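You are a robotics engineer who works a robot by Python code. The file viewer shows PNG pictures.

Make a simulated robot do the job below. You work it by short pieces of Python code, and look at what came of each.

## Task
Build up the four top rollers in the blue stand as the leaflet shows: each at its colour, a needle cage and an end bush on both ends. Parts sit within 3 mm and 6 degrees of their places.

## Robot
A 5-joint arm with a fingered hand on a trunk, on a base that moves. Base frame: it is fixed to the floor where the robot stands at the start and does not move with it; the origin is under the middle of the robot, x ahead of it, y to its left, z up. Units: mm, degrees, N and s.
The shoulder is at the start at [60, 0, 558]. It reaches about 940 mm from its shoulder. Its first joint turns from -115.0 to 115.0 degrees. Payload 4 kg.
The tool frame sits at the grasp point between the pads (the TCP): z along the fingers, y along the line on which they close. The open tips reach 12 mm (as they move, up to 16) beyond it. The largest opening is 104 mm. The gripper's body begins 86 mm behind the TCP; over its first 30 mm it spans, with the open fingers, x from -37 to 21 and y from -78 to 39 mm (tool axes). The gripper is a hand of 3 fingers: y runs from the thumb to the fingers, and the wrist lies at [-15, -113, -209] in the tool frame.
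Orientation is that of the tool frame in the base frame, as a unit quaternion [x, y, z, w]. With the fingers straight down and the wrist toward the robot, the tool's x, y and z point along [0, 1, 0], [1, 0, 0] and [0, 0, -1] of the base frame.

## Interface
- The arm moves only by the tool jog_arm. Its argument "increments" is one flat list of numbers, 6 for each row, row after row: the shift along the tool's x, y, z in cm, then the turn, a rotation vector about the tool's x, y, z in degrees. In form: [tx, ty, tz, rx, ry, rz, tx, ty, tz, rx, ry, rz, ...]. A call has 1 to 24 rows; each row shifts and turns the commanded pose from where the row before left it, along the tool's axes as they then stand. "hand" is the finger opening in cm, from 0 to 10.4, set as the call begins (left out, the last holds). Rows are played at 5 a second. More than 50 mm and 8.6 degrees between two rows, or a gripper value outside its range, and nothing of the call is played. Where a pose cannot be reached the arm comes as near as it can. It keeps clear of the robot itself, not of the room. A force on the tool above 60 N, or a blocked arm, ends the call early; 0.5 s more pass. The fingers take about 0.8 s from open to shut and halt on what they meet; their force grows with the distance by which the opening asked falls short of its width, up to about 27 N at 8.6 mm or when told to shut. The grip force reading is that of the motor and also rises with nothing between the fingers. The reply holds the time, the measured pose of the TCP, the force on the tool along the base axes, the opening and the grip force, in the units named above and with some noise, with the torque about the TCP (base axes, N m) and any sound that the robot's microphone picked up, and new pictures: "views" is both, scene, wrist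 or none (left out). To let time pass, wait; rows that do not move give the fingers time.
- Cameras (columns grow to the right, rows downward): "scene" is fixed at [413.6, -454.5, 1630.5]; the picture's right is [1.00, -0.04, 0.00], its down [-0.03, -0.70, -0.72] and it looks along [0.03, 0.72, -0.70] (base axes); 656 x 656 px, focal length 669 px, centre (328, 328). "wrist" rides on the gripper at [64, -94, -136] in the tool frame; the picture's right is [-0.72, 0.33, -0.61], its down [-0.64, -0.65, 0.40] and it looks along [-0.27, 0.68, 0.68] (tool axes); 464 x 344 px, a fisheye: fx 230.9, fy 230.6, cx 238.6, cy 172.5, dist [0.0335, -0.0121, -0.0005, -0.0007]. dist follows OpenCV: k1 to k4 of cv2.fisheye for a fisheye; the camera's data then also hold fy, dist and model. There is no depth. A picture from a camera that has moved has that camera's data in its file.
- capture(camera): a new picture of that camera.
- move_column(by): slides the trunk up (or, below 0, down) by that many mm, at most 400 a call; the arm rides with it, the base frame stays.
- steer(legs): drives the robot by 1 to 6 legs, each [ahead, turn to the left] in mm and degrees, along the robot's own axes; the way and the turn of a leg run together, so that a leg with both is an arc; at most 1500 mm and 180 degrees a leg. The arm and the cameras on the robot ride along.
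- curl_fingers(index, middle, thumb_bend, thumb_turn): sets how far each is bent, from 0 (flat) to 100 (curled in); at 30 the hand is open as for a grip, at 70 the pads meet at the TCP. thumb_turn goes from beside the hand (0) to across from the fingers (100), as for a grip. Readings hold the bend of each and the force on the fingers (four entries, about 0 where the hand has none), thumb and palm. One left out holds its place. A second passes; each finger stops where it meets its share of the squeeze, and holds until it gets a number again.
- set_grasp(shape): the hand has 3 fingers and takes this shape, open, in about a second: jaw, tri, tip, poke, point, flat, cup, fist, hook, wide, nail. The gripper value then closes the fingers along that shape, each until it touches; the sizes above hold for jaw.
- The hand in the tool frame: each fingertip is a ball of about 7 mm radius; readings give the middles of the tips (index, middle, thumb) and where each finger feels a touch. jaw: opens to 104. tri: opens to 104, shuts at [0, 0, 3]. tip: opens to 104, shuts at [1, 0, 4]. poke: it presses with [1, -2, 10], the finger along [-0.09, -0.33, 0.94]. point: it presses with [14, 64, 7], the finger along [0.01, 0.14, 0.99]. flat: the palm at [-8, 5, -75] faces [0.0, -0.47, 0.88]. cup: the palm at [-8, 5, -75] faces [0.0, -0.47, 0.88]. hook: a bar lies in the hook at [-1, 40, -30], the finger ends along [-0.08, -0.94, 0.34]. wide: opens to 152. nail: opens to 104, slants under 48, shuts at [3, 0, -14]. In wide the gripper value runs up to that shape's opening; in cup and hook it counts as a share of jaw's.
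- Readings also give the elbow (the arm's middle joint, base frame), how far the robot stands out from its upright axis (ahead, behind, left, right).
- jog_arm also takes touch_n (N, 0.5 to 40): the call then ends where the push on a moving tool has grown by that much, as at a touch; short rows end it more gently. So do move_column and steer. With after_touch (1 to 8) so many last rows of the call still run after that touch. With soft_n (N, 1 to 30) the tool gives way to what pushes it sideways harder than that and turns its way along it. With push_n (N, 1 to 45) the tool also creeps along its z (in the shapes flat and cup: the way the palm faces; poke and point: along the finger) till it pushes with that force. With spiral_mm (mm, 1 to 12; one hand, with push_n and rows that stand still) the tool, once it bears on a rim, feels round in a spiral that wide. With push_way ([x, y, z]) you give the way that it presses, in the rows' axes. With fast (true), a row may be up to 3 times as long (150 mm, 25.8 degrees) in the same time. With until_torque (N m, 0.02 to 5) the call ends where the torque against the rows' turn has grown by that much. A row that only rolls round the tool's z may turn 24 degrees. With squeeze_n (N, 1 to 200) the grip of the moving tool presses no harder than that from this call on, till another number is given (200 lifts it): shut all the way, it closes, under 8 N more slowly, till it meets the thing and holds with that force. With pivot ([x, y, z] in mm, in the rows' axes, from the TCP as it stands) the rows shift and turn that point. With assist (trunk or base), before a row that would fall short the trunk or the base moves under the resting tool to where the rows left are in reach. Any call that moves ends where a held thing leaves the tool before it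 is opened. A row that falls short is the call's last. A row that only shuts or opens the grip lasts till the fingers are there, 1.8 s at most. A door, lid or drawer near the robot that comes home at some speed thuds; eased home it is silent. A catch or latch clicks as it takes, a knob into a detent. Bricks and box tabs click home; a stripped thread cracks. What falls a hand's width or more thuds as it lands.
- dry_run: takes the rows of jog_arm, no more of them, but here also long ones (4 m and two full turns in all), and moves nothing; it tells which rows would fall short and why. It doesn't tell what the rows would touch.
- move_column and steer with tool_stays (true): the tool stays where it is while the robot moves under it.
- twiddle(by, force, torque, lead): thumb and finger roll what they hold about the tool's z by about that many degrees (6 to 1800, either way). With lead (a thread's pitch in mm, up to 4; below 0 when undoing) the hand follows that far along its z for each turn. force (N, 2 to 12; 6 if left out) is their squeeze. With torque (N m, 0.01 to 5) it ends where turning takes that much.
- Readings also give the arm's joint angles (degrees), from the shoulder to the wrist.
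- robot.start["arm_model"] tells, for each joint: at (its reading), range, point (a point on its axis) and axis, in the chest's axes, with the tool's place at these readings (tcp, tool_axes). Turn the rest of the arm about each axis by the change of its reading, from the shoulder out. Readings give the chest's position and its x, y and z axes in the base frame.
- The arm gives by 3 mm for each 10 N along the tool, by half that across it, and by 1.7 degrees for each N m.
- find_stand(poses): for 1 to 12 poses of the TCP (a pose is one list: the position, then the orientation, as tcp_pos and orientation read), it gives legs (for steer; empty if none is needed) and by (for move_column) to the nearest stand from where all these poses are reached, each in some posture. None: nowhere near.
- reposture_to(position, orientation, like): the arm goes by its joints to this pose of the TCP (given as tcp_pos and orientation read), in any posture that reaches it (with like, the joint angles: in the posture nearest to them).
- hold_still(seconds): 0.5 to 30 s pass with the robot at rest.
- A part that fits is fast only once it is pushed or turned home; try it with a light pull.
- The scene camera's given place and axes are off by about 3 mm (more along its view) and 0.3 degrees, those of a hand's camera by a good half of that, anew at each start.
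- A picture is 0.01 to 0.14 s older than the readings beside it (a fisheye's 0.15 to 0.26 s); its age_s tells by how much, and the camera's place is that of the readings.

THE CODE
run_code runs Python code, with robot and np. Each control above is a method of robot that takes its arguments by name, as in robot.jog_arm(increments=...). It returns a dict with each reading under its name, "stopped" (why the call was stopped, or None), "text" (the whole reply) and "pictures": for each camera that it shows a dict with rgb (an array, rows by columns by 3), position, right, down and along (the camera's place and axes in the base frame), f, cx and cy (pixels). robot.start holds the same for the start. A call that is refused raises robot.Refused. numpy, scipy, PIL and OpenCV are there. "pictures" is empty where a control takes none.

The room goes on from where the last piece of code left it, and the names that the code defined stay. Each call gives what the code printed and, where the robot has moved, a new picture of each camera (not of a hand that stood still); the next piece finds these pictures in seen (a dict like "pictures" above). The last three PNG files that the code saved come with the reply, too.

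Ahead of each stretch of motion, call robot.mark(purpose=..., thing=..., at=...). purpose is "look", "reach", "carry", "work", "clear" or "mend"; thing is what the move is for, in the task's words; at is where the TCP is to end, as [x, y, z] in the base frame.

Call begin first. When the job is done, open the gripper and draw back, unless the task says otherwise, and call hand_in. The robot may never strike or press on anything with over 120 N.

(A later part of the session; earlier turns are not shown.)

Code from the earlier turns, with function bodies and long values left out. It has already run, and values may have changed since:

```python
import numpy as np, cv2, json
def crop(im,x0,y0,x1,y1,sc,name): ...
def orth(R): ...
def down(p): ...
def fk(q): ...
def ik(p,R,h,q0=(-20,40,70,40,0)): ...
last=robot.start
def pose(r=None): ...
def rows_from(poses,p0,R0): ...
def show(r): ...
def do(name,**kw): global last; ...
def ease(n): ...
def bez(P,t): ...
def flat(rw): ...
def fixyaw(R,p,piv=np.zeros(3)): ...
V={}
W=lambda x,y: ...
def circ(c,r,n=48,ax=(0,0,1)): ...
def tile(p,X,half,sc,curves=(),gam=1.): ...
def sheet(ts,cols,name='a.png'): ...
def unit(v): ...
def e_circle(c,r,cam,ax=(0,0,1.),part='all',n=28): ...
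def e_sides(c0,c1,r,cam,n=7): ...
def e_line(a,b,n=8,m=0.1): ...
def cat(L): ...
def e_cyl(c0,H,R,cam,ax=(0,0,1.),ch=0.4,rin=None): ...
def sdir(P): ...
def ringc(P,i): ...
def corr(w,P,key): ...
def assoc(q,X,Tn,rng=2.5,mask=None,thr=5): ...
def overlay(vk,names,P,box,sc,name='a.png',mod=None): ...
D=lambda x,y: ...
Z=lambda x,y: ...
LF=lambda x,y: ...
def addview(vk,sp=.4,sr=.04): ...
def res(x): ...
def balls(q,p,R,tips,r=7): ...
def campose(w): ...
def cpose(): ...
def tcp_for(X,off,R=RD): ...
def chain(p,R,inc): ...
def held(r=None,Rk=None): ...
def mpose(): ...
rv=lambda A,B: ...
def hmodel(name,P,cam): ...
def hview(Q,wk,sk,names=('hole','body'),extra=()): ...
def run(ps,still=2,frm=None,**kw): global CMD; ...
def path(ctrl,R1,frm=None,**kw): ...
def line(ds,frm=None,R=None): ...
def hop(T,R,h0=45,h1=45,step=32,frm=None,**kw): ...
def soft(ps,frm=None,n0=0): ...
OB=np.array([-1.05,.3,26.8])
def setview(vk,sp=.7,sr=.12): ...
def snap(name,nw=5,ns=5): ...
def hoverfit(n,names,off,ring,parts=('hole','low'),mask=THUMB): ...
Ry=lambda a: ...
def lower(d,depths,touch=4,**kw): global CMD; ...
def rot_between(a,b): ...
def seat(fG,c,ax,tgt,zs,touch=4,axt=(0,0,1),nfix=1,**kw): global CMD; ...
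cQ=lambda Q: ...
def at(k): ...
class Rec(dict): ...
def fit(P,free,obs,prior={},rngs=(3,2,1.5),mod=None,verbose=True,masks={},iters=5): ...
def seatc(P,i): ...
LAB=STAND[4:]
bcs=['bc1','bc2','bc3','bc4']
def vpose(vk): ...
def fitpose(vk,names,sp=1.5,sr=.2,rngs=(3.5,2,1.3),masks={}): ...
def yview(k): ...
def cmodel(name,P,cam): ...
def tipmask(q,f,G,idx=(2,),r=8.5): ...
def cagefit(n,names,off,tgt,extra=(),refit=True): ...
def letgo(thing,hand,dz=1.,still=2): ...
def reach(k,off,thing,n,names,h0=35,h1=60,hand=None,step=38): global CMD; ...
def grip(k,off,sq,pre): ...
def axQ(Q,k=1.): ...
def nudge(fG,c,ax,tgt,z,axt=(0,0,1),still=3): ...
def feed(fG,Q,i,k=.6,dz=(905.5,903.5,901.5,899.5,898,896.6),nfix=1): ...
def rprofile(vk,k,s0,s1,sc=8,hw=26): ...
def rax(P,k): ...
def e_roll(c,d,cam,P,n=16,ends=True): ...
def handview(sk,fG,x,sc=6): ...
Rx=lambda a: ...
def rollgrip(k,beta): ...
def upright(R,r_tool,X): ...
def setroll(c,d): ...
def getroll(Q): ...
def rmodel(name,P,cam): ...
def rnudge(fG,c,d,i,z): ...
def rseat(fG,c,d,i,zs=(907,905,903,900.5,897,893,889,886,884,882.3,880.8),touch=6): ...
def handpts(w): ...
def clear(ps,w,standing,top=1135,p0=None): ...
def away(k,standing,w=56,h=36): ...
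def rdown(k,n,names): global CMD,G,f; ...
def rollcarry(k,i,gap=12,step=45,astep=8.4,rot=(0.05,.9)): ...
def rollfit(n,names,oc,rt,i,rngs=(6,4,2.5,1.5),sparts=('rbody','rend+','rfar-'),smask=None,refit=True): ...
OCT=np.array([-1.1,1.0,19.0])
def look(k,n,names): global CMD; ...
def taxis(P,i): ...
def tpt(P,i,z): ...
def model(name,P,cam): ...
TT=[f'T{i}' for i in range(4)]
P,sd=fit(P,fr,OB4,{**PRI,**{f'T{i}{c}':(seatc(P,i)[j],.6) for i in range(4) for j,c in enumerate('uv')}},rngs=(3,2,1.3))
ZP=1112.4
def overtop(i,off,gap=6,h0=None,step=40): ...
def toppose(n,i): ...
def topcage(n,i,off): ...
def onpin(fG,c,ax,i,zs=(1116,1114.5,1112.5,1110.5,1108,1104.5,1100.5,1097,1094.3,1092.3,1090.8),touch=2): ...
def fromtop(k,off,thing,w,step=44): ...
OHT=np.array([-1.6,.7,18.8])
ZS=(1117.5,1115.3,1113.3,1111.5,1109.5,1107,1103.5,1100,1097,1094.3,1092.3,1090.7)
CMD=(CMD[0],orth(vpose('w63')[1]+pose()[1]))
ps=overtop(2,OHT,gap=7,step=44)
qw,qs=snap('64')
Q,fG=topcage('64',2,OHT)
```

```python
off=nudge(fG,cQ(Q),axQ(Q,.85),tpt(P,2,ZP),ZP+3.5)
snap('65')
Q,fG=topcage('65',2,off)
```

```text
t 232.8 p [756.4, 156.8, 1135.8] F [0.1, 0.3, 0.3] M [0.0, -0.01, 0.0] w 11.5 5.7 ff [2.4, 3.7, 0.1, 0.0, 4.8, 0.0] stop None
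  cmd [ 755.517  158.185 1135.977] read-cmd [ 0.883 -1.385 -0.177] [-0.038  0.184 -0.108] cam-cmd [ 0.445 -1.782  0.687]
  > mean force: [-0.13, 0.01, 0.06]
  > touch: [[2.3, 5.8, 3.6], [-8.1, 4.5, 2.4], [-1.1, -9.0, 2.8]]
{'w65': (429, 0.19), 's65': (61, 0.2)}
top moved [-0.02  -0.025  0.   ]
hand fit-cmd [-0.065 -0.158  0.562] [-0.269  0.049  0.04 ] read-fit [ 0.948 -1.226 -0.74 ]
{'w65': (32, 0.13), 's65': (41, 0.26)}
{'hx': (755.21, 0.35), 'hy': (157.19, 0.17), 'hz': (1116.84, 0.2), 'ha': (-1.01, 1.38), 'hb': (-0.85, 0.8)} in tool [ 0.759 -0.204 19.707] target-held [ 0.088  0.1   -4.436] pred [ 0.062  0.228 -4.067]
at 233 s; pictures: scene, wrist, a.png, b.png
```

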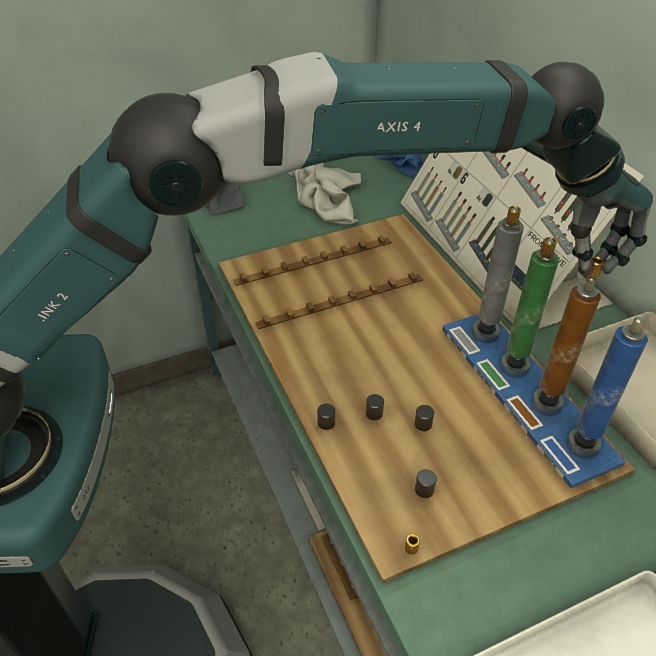

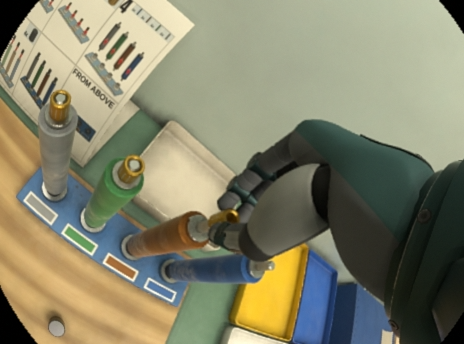

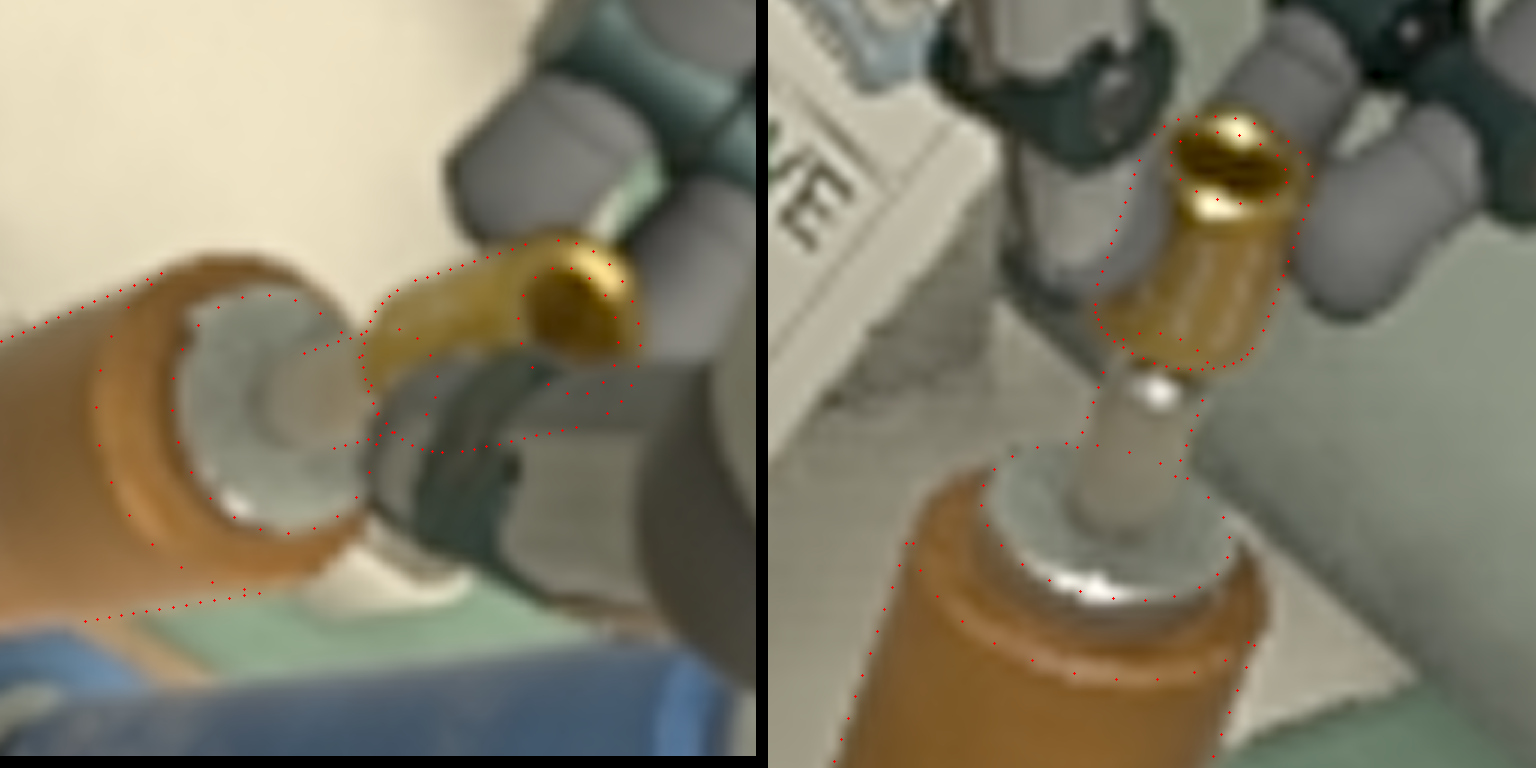

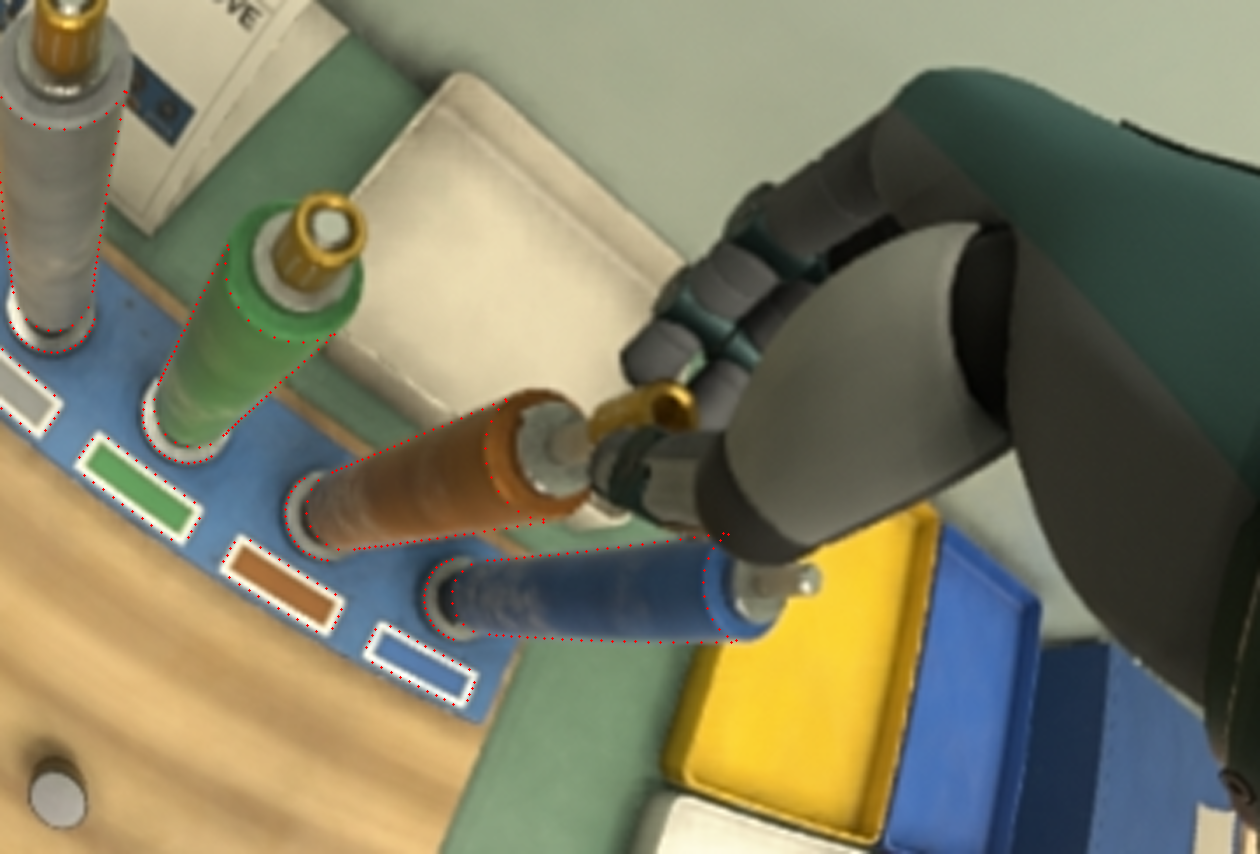

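```python
r=onpin(fG,cQ(Q),axQ(Q,.6),2,zs=(1114.5,1113,1111.5,1109.5,1107,1103.5,1100,1097,1094.3,1092.3,1090.7),touch=3.5)
import inspect
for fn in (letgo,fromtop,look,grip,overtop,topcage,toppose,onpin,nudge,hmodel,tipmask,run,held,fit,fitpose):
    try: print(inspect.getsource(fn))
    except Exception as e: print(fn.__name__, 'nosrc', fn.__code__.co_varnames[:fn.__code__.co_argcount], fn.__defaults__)
```

```text
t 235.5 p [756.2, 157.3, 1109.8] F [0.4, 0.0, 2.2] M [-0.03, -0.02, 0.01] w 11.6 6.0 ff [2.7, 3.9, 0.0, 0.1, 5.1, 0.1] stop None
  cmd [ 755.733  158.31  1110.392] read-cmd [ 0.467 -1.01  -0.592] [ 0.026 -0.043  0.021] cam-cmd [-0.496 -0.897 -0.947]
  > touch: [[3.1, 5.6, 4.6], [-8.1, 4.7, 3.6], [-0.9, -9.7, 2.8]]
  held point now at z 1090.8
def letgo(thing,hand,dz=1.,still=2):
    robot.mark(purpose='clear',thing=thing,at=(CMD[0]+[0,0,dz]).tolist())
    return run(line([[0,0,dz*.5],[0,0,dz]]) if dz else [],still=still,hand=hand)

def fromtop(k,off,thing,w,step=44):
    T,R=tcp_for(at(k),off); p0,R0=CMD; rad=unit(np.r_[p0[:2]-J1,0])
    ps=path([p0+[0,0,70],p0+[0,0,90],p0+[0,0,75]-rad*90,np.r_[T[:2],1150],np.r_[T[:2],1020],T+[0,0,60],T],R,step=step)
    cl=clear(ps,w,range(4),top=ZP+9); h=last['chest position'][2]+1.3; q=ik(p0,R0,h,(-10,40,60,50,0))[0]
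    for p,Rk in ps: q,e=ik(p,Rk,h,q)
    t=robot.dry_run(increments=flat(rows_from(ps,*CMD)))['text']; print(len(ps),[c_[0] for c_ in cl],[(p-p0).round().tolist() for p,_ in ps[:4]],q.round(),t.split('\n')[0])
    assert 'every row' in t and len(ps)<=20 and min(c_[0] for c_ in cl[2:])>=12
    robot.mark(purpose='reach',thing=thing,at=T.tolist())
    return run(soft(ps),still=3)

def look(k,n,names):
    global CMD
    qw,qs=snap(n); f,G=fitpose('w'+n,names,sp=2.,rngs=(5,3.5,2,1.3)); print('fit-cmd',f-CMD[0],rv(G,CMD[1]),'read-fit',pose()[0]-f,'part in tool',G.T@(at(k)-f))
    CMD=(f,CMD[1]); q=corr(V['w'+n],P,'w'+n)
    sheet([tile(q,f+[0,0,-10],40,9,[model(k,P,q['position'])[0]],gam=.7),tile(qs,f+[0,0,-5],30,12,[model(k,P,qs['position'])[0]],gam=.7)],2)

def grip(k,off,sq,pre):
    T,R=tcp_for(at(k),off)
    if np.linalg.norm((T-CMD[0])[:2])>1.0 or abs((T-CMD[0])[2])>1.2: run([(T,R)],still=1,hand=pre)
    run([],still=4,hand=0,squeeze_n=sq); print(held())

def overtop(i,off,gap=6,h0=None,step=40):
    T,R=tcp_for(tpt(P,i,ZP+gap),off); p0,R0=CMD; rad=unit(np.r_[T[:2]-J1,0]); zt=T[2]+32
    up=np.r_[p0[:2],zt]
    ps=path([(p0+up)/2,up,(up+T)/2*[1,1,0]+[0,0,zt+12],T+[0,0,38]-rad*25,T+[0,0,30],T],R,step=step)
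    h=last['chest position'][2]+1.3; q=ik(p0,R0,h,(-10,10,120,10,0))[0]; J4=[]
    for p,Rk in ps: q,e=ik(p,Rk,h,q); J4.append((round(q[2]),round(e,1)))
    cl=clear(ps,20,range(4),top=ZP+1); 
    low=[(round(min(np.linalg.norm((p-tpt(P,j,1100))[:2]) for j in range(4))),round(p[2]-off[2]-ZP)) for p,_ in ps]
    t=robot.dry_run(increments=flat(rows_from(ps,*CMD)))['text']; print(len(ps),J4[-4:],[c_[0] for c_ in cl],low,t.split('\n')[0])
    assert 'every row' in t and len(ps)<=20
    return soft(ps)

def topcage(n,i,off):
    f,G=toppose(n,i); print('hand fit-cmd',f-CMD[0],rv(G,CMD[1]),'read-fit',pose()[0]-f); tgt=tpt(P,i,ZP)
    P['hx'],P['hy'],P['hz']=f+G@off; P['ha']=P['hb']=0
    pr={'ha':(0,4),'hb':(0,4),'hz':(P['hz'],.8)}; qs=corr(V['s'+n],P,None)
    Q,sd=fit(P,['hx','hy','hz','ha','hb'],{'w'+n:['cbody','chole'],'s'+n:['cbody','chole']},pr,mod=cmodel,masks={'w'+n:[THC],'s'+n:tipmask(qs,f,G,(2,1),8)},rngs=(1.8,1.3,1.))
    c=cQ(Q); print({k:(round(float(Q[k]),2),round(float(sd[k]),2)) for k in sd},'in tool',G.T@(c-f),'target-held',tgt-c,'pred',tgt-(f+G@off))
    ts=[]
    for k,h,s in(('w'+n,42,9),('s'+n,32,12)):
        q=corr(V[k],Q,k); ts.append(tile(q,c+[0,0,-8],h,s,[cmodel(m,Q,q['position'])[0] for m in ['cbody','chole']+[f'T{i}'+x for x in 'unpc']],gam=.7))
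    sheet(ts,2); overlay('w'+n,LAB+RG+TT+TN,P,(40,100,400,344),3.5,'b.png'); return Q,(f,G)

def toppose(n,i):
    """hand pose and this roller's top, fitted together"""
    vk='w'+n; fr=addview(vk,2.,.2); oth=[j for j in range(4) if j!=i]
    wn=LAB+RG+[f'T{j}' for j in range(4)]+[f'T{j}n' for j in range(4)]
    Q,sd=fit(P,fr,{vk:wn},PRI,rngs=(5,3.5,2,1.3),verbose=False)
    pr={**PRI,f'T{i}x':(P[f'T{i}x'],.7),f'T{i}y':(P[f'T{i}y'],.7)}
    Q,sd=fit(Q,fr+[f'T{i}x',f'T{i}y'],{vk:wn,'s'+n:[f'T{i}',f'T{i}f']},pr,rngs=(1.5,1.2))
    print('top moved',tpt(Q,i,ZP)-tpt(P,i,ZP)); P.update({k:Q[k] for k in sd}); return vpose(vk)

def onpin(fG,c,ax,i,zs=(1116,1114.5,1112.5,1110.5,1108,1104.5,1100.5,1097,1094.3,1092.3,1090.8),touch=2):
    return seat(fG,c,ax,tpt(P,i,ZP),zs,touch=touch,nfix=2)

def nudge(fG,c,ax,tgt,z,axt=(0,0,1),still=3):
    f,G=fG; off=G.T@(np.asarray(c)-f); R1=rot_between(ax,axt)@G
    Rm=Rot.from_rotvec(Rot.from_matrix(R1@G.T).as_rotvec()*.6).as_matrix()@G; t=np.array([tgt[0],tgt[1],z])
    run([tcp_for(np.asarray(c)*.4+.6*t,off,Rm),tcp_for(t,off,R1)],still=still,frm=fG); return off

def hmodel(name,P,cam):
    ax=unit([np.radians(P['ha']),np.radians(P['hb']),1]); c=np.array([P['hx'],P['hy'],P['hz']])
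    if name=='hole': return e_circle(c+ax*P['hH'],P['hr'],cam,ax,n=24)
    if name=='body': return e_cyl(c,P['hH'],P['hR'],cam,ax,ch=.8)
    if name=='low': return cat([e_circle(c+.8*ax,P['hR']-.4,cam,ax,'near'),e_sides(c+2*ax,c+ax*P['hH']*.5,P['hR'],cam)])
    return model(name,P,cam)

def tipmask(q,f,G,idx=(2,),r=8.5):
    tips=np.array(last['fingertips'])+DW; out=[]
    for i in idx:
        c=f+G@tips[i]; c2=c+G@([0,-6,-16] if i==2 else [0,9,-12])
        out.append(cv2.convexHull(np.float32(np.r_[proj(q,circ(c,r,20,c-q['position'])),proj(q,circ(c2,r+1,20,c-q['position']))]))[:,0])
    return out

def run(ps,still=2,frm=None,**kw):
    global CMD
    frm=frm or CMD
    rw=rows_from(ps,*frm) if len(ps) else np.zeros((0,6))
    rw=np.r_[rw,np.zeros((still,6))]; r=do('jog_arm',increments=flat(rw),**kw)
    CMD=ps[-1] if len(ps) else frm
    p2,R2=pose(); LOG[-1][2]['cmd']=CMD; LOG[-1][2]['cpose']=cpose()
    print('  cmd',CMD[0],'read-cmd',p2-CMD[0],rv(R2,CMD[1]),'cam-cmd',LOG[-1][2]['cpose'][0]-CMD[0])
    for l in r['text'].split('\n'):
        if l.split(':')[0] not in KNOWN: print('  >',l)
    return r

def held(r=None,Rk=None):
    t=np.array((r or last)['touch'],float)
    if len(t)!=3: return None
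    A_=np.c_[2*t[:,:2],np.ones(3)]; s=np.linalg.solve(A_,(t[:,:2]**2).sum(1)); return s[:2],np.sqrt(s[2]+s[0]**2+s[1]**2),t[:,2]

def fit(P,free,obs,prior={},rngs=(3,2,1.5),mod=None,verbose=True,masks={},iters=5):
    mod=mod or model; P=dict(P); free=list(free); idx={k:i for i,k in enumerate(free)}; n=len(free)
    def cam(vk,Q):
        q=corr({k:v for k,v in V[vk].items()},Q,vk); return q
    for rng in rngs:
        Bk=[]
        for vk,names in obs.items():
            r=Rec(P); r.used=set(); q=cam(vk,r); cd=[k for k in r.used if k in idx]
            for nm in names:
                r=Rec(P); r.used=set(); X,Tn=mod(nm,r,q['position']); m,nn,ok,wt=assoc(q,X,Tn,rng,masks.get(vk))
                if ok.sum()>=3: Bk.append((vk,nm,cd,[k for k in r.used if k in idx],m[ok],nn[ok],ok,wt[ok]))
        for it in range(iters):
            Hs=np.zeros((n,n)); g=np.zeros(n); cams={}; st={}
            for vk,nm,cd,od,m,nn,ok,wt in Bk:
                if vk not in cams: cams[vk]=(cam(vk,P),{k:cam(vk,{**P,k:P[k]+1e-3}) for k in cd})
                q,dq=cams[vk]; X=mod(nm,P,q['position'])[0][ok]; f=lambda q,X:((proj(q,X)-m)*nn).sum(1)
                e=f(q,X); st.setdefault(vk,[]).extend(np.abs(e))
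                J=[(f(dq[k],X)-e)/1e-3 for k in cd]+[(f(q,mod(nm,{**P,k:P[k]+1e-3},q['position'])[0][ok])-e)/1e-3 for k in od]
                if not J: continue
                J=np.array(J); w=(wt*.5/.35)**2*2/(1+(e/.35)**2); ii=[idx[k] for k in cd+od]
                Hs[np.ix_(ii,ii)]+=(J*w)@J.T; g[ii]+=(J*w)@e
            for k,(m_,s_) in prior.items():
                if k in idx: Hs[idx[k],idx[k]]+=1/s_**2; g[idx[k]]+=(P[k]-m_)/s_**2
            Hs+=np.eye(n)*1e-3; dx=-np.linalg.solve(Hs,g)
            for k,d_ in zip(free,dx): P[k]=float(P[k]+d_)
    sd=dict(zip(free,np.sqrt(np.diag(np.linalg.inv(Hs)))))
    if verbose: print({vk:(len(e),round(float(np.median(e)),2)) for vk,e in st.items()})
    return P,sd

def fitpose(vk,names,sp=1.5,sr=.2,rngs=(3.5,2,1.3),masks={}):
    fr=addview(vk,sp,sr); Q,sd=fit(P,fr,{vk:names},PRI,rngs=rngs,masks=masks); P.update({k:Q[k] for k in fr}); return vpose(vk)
at 236 s; pictures: scene, wrist
```

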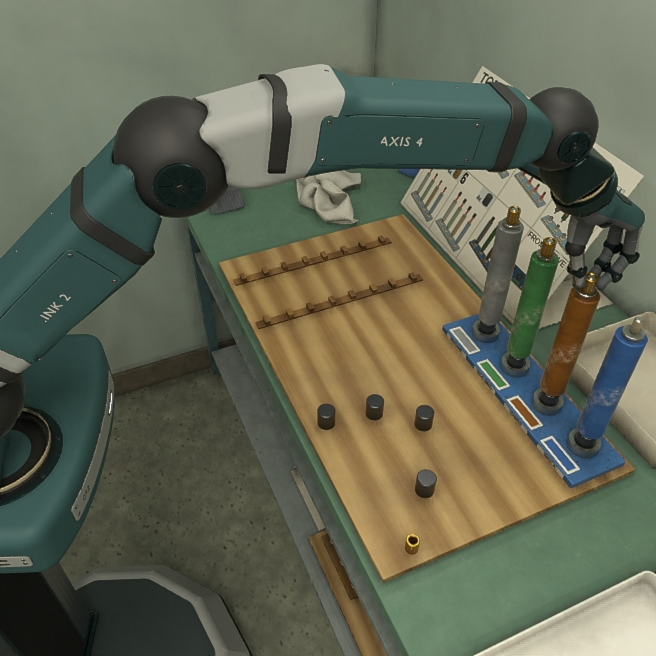

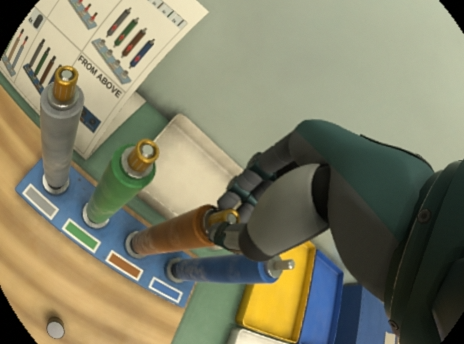

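```python
print(bcs, at('c8'), OCT, OB)
letgo('needle cage on the brown roller',3.2,0,2)
fromtop('c8',OCT,'last needle cage',32)
look('c8','66',['c8']+['bc1','bc2','bc3','bc4']+LAB+TT)
```

```text
['bc1', 'bc2', 'bc3', 'bc4'] [531.457 -54.5   862.46 ] [-1.1  1.  19. ] [-1.05  0.3  26.8 ]
t 236.9 p [756.0, 156.5, 1108.1] F [0.0, -0.6, -0.2] M [0.0, 0.0, 0.02] w 32.8 0.2 ff [0.1, 0.0, 0.0, 0.1, 0.0, 0.1] stop None
  cmd [ 755.733  158.31  1110.392] read-cmd [ 0.267 -1.81  -2.292] [ 0.026 -0.043  0.021] cam-cmd [-0.614 -2.048 -0.11 ]
  > mean force: [0.34, -0.05, 0.69]
16 [-3, 6, 27, 39, 47, 67, 92, 111, 133, 158, 182, 199, 210, 216, 218, 219] [[-0.0, -0.0, 20.0], [-4.0, -2.0, 45.0], [-24.0, -13.0, 62.0], [-51.0, -33.0, 63.0]] [  8.  26. 130. -13.  -0.] every row is in reach
t 241.2 p [533.6, -52.8, 878.0] F [-0.1, -0.1, 0.1] M [0.04, -0.01, -0.02] w 32.8 0.1 ff [0.0, 0.0, 0.1, 0.1, 0.0, 0.0] stop None
  cmd [530.626 -53.267 881.46 ] read-cmd [ 2.974  0.467 -3.46 ] [0.098 0.237 0.174] cam-cmd [ 2.567  0.391 -2.122]
  > mean force: [-0.01, 0.22, -0.26]
{'w66': (173, 0.23)}
fit-cmd [ 1.363  1.783 -2.651] [0.256 0.29  0.099] read-fit [ 1.61  -1.316 -0.809] part in tool [-3.121 -0.005 16.338]
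at 241 s; pictures: scene, wrist, a.png
```

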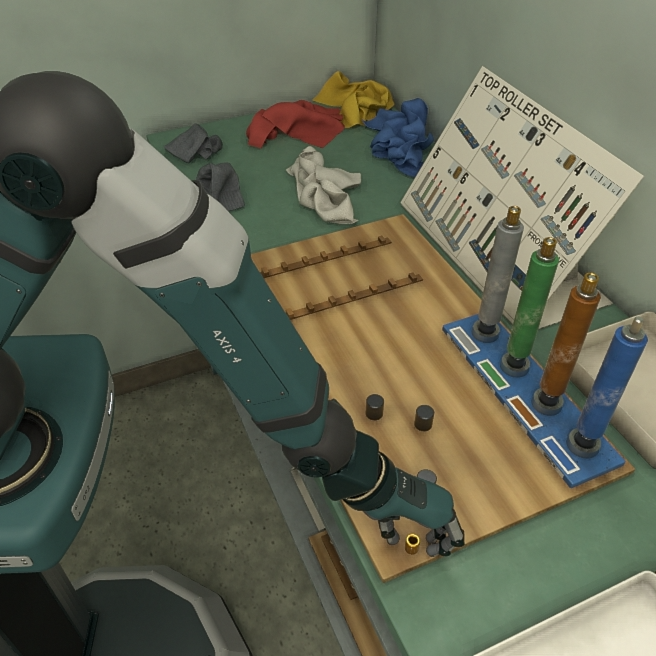

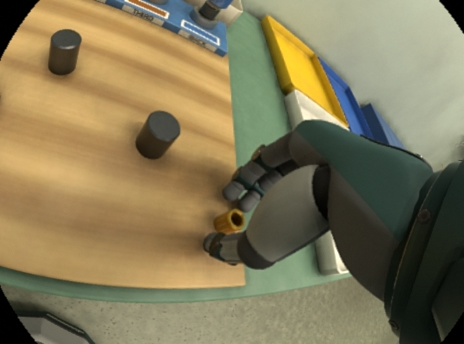

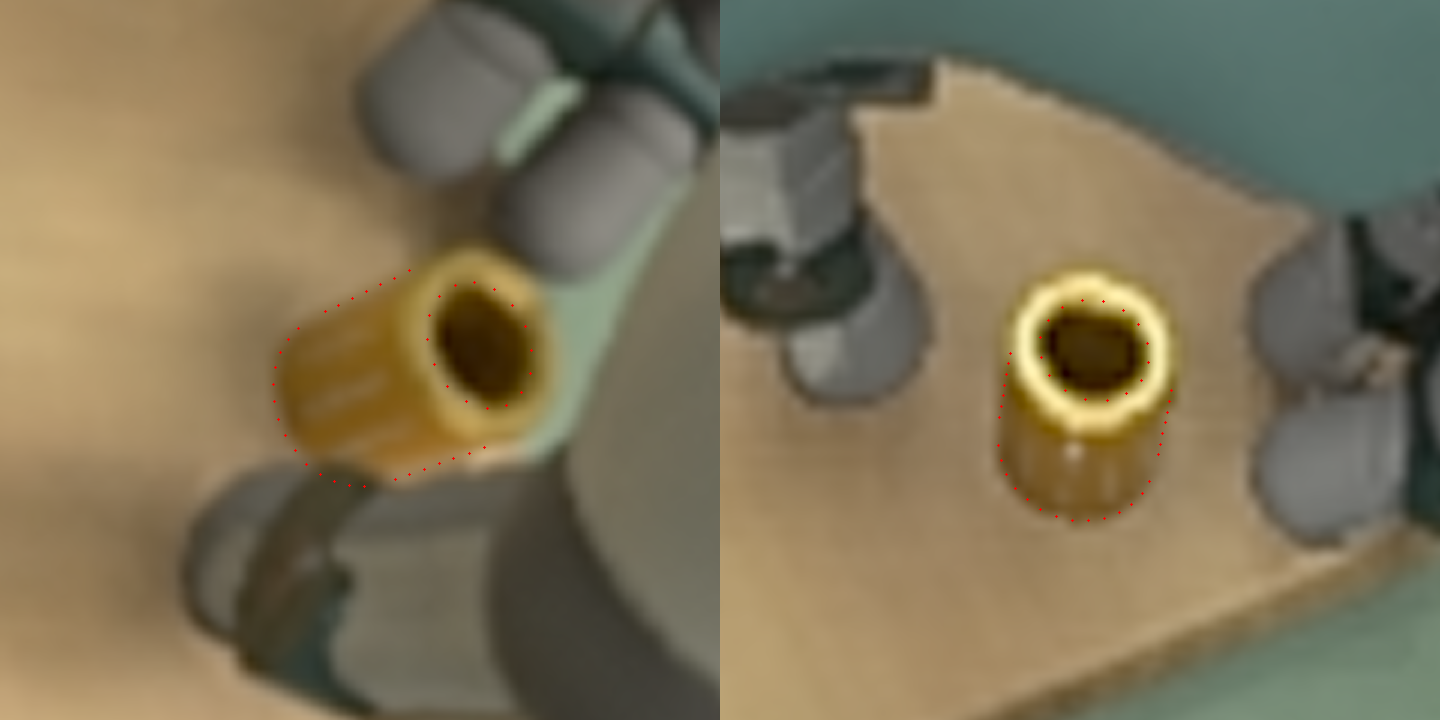

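```python
grip('c8',OCT,8,2.4)
assert 9<last['opening']<16, last['opening']
robot.mark(purpose='carry',thing='needle cage onto the blue roller',at=tcp_for(tpt(P,3,1091),OHT)[0].tolist())
ps=overtop(3,OHT,gap=7,step=44); run(ps,still=3)
snap('67'); Q,fG=topcage('67',3,OHT)
```

```text
t 242.1 p [531.4, -54.3, 881.1] F [0.9, -1.1, -0.4] M [0.01, 0.01, 0.01] w 25.5 0.0 ff [0.0, 0.0, 0.0, 0.0, 0.1, 0.1] stop None
  cmd [530.626 -53.267 881.46 ] read-cmd [ 0.774 -1.033 -0.36 ] [0.023 0.323 0.099] cam-cmd [-0.63  -2.974  0.925]
t 244.1 p [531.6, -54.2, 881.4] F [0.4, -0.3, 0.4] M [0.0, 0.0, 0.01] w 9.6 5.4 ff [3.4, 3.9, 0.0, 0.0, 4.7, 0.1] stop None
  cmd [530.626 -53.267 881.46 ] read-cmd [ 0.974 -0.933 -0.06 ] [0.023 0.323 0.099] cam-cmd [-0.485 -2.837  1.131]
  > mean force: [0.24, -0.12, 0.27]
  > touch: [[2.2, 6.5, 3.0], [-6.5, 8.0, 3.7], [-1.3, -8.2, 3.7]]
(array([-3.389,  0.064]), np.float64(8.523970397132457), array([3. , 3.7, 3.7]))
Traceback (most recent call last):
  File "code96", line 2, in <module>
    assert 9<last['opening']<16, last['opening']
             ~~~~^^^^^^^^^^^
KeyError: 'opening'
at 244 s; pictures: scene, wrist
```

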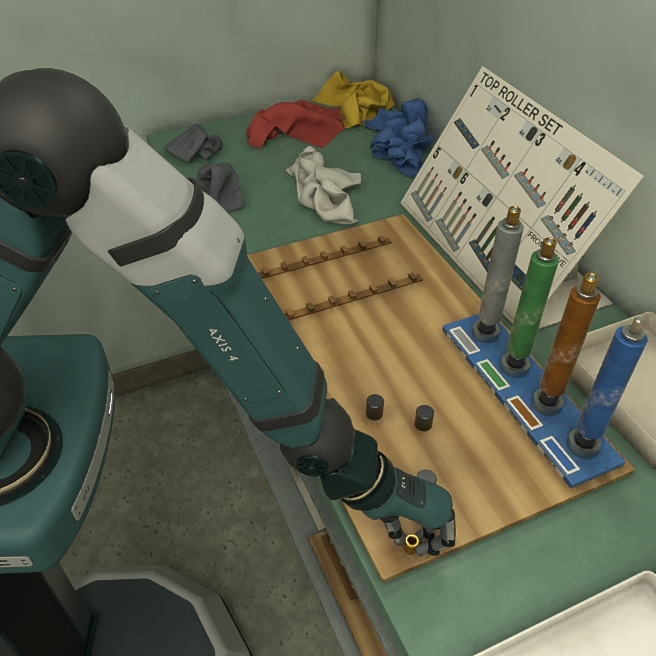

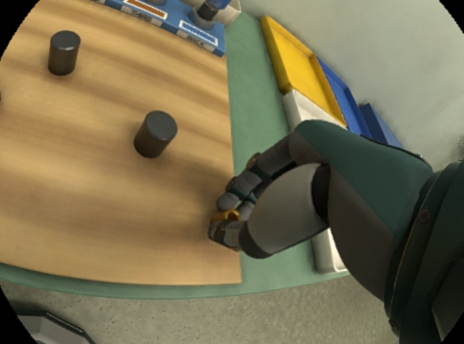

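```python
print([k for k in last.keys()])
offc=np.array([-2.6,.4,18.9])
robot.mark(purpose='carry',thing='needle cage onto the blue roller',at=tcp_for(tpt(P,3,1091),offc)[0].tolist())
ps=overtop(3,offc,gap=7,step=44); run(ps,still=3)
snap('67'); Q,fG=topcage('67',3,offc)
```

```text
['stopped', 'text', 'clock', 'tcp_pos', 'orientation', 'force', 'mean force', 'moment', 'gripper_width', 'finger_force', 'shape', 'bend', 'finger forces', 'fingertips', 'touch', 'joint angles', 'elbow', "joints allow a turn about the tool's z of", 'trunk travel left (down, up)', 'robot x, y, heading', 'stands out', 'chest position', 'chest axes', 'pictures']
15 [(67, np.float64(0.0)), (58, np.float64(0.0)), (50, np.float64(0.0)), (50, np.float64(0.0))] [221, 221, 220, 216, 208, 193, 172, 149, 124, 96, 70, 49, 41, 31, 13] [(288, -230), (288, -204), (287, -174), (283, -139), (275, -102), (261, -65), (238, -30), (207, -2), (171, 18), (133, 30), (96, 36), (61, 37), (31, 34), (8, 25), (3, 7)] every row is in reach
t 248.2 p [785.1, 82.7, 1137.0] F [-0.4, 0.2, -0.3] M [0.03, 0.0, 0.02] w 9.2 7.8 ff [4.1, 5.4, 0.0, 0.1, 6.9, 0.1] stop None
  cmd [ 784.481   84.944 1138.3  ] read-cmd [ 0.619 -2.244 -1.3  ] [ 0.077  0.085 -0.152] cam-cmd [-0.836 -2.505 -0.358]
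  > mean force: [0.0, 0.12, 0.04]
  > touch: [[2.1, 6.1, 3.4], [-6.7, 8.7, 3.7], [0.4, -7.7, 3.6]]
{'w67': (381, 0.19), 's67': (67, 0.17)}
top moved [0.249 0.529 0.   ]
hand fit-cmd [ 0.077 -1.65  -0.385] [-0.034  0.17  -0.385] read-fit [ 0.543 -0.594 -0.915]
{'w67': (29, 0.25), 's67': (43, 0.22)}
{'hx': (784.55, 0.26), 'hy': (81.28, 0.18), 'hz': (1118.08, 0.18), 'ha': (1.71, 1.11), 'hb': (-0.41, 0.85)} in tool [-2.    -0.124 19.832] target-held [ 0.827  1.649 -5.685] pred [ 0.249  2.199 -6.615]
at 248 s; pictures: scene, wrist, a.png, b.png
```

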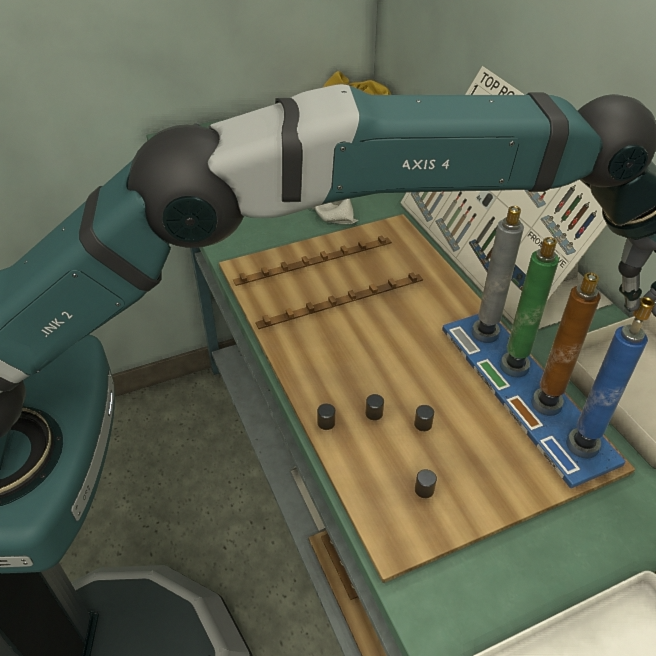

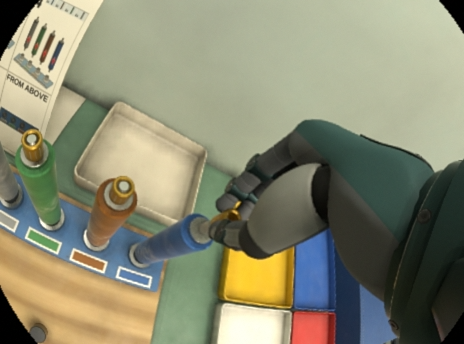

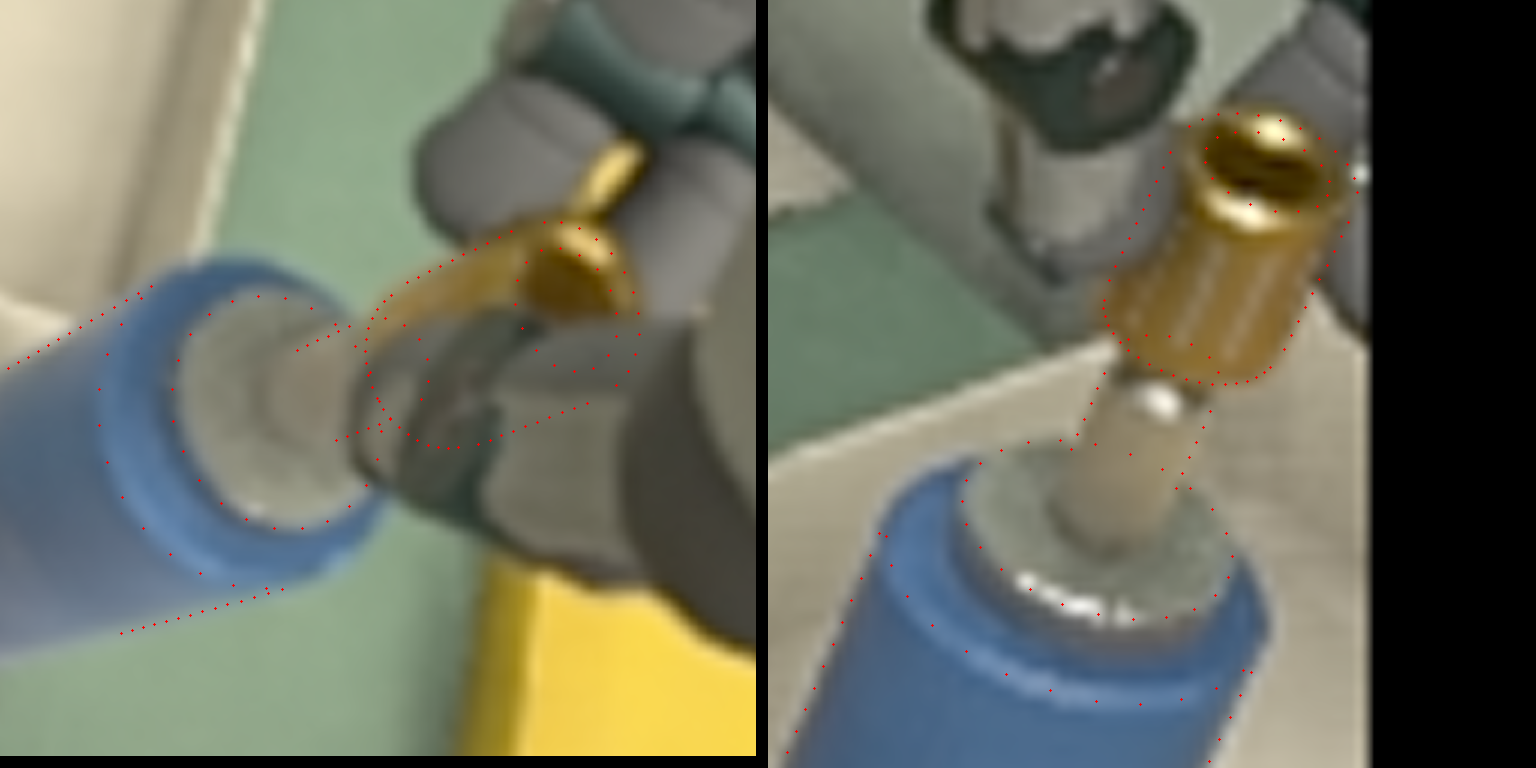

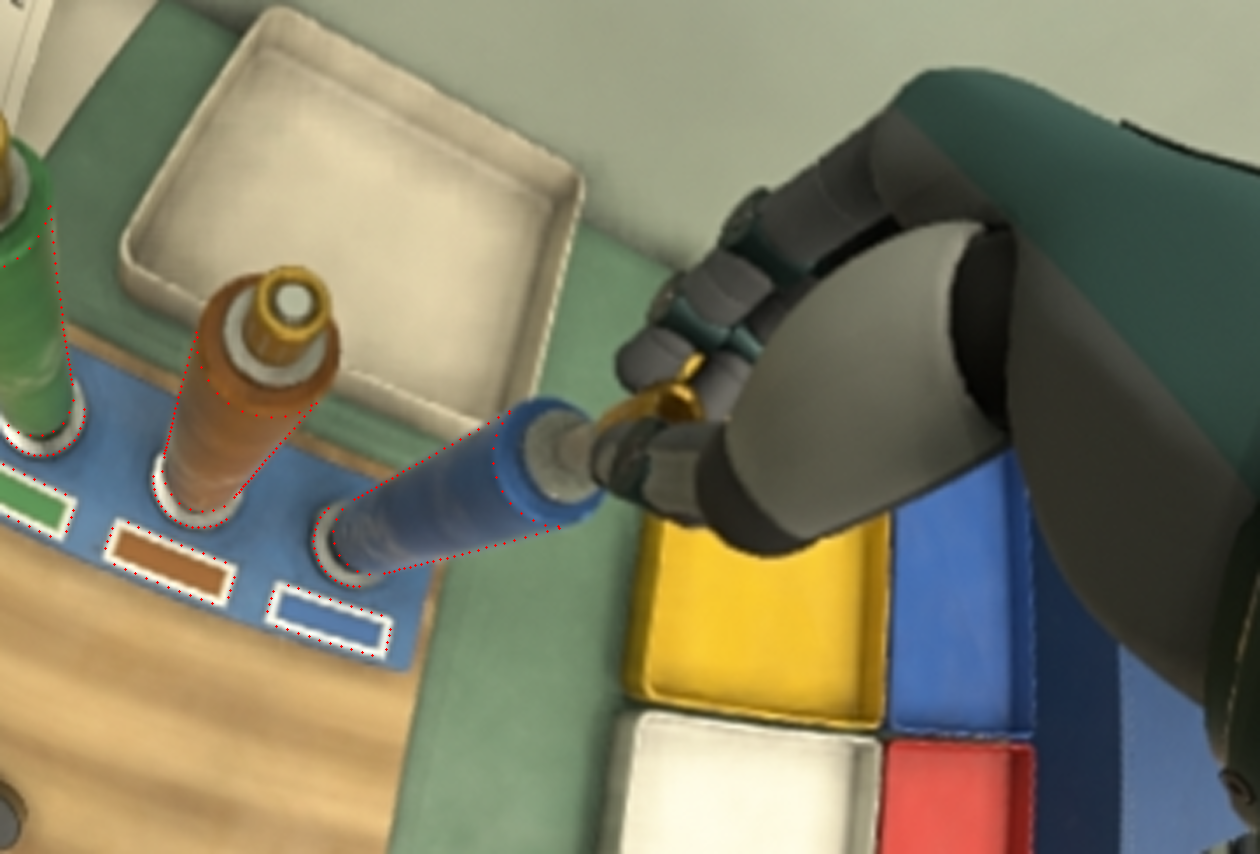

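```python
r=onpin(fG,cQ(Q),axQ(Q,.6),3,zs=(1116.5,1115.2,1114,1112.7,1111.3,1109.5,1107,1103.5,1100,1097,1094.3,1092.3,1090.7),touch=3.5)
```

```text
t 251.3 p [785.1, 83.9, 1109.9] F [0.0, -0.6, 0.5] M [-0.02, -0.02, -0.03] w 9.2 7.7 ff [4.2, 5.4, 0.0, 0.0, 7.0, 0.1] stop None
  cmd [ 784.997   85.023 1110.519] read-cmd [ 0.103 -1.123 -0.619] [-0.176  0.025  0.165] cam-cmd [-1.159 -1.95   0.572]
  > touch: [[2.3, 4.9, 3.9], [-6.6, 7.5, 3.3], [-0.3, -7.7, 3.0]]
  held point now at z 1091.0
at 251 s; pictures: scene, wrist
```

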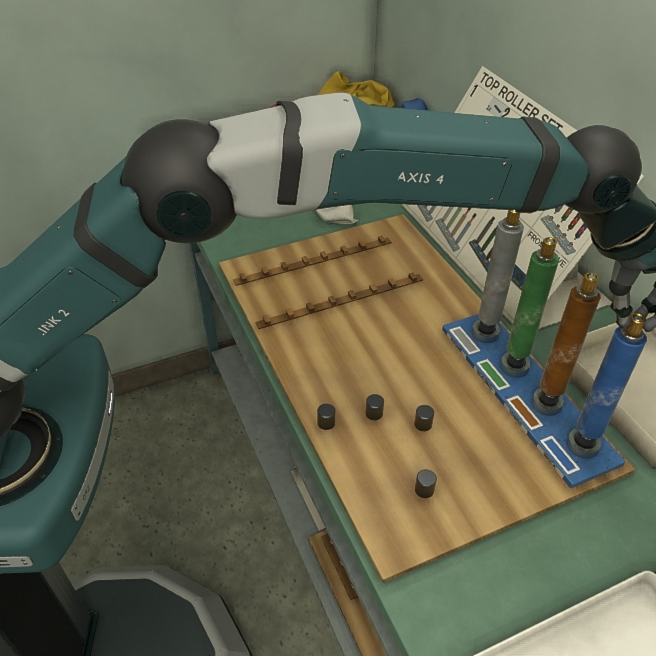

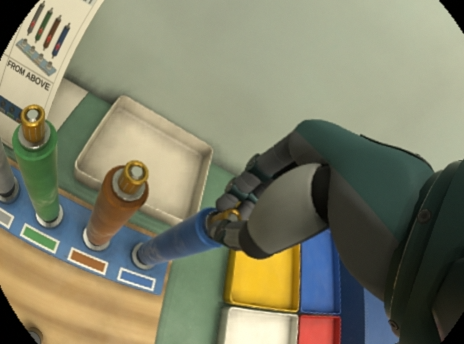

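```python
print({k:P[k] for k in P if k[0]=='h' or k in('Rb','Hb','Hbc','Rbc','rc')})
for k in bcs:
    T,R=tcp_for(at(k),OB); print(k,at(k),ik(T,R,last['chest position'][2]+1.3,(10,30,130,-10,0)))
letgo('needle cage on the blue roller',4.2,0,2)
fromtop('bc3',OB,'end bush for the grey roller',42)
look('bc3','68',['bc1','bc2','bc3']+LAB+TT)
```

```text
{'Hb': 30.734007861966703, 'Rb': 12.834053162435103, 'rc': 5.487800998749, 'hx': np.float64(785.1314232933304), 'hy': np.float64(80.72938635446383), 'hz': np.float64(1119.015132005735), 'ha': 0, 'hb': 0, 'hH': np.float64(31.306670172118583), 'hR': 12.7, 'hr': np.float64(9.883701474236439), 'hRc': 8.1}
bc1 [433.951 142.553 862.46 ] (array([-18.877,  17.355, 143.938, -18.286,  -0.003]), np.float64(0.009538373493002331))
bc2 [504.503 157.241 862.46 ] (array([-17.791,  24.2  , 130.723, -11.916,  -0.004]), np.float64(0.00861375613346226))
bc3 [572.835 134.904 862.46 ] (array([-13.233,  30.166, 119.11 ,  -6.27 ,  -0.004]), np.float64(0.008252375539532038))
bc4 [559.146  26.975 862.46 ] (array([ -1.49 ,  27.031, 125.217,  -9.243,  -0.004]), np.float64(0.008918498534881573))
t 252.9 p [785.0, 84.0, 1109.5] F [-0.3, -0.4, -0.3] M [-0.04, 0.02, -0.02] w 41.7 0.1 ff [0.0, 0.0, 0.0, 0.1, 0.1, 0.0] stop None
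  cmd [ 784.997   85.023 1110.519] read-cmd [ 0.003 -1.023 -1.019] [-0.176  0.025  0.165] cam-cmd [-1.163 -1.854  0.094]
  > mean force: [-0.02, -0.48, 0.34]
14 [3, 10, 29, 40, 42, 48, 54, 67, 84, 96, 101, 103, 104, 104] [[-0.0, -0.0, 20.0], [-5.0, -0.0, 45.0], [-28.0, 2.0, 63.0], [-62.0, 7.0, 61.0]] [-13.  30. 119.  -6.  -0.] every row is in reach
t 256.7 p [570.8, 134.3, 888.5] F [-0.2, 0.2, 0.7] M [0.02, -0.03, 0.02] w 41.5 0.0 ff [0.0, 0.0, 0.1, 0.0, 0.1, 0.0] stop None
  cmd [572.303 135.858 889.26 ] read-cmd [-1.503 -1.558 -0.76 ] [-0.124 -0.341  0.167] cam-cmd [-1.146 -1.175  0.02 ]
  > mean force: [0.17, -0.06, -0.22]
{'w68': (281, 0.18)}
fit-cmd [-2.123 -0.149  1.593] [-0.071 -0.132  0.076] read-fit [ 0.62  -1.409 -2.353] part in tool [-1.345  2.343 28.4  ]
at 257 s; pictures: scene, wrist, a.png
```

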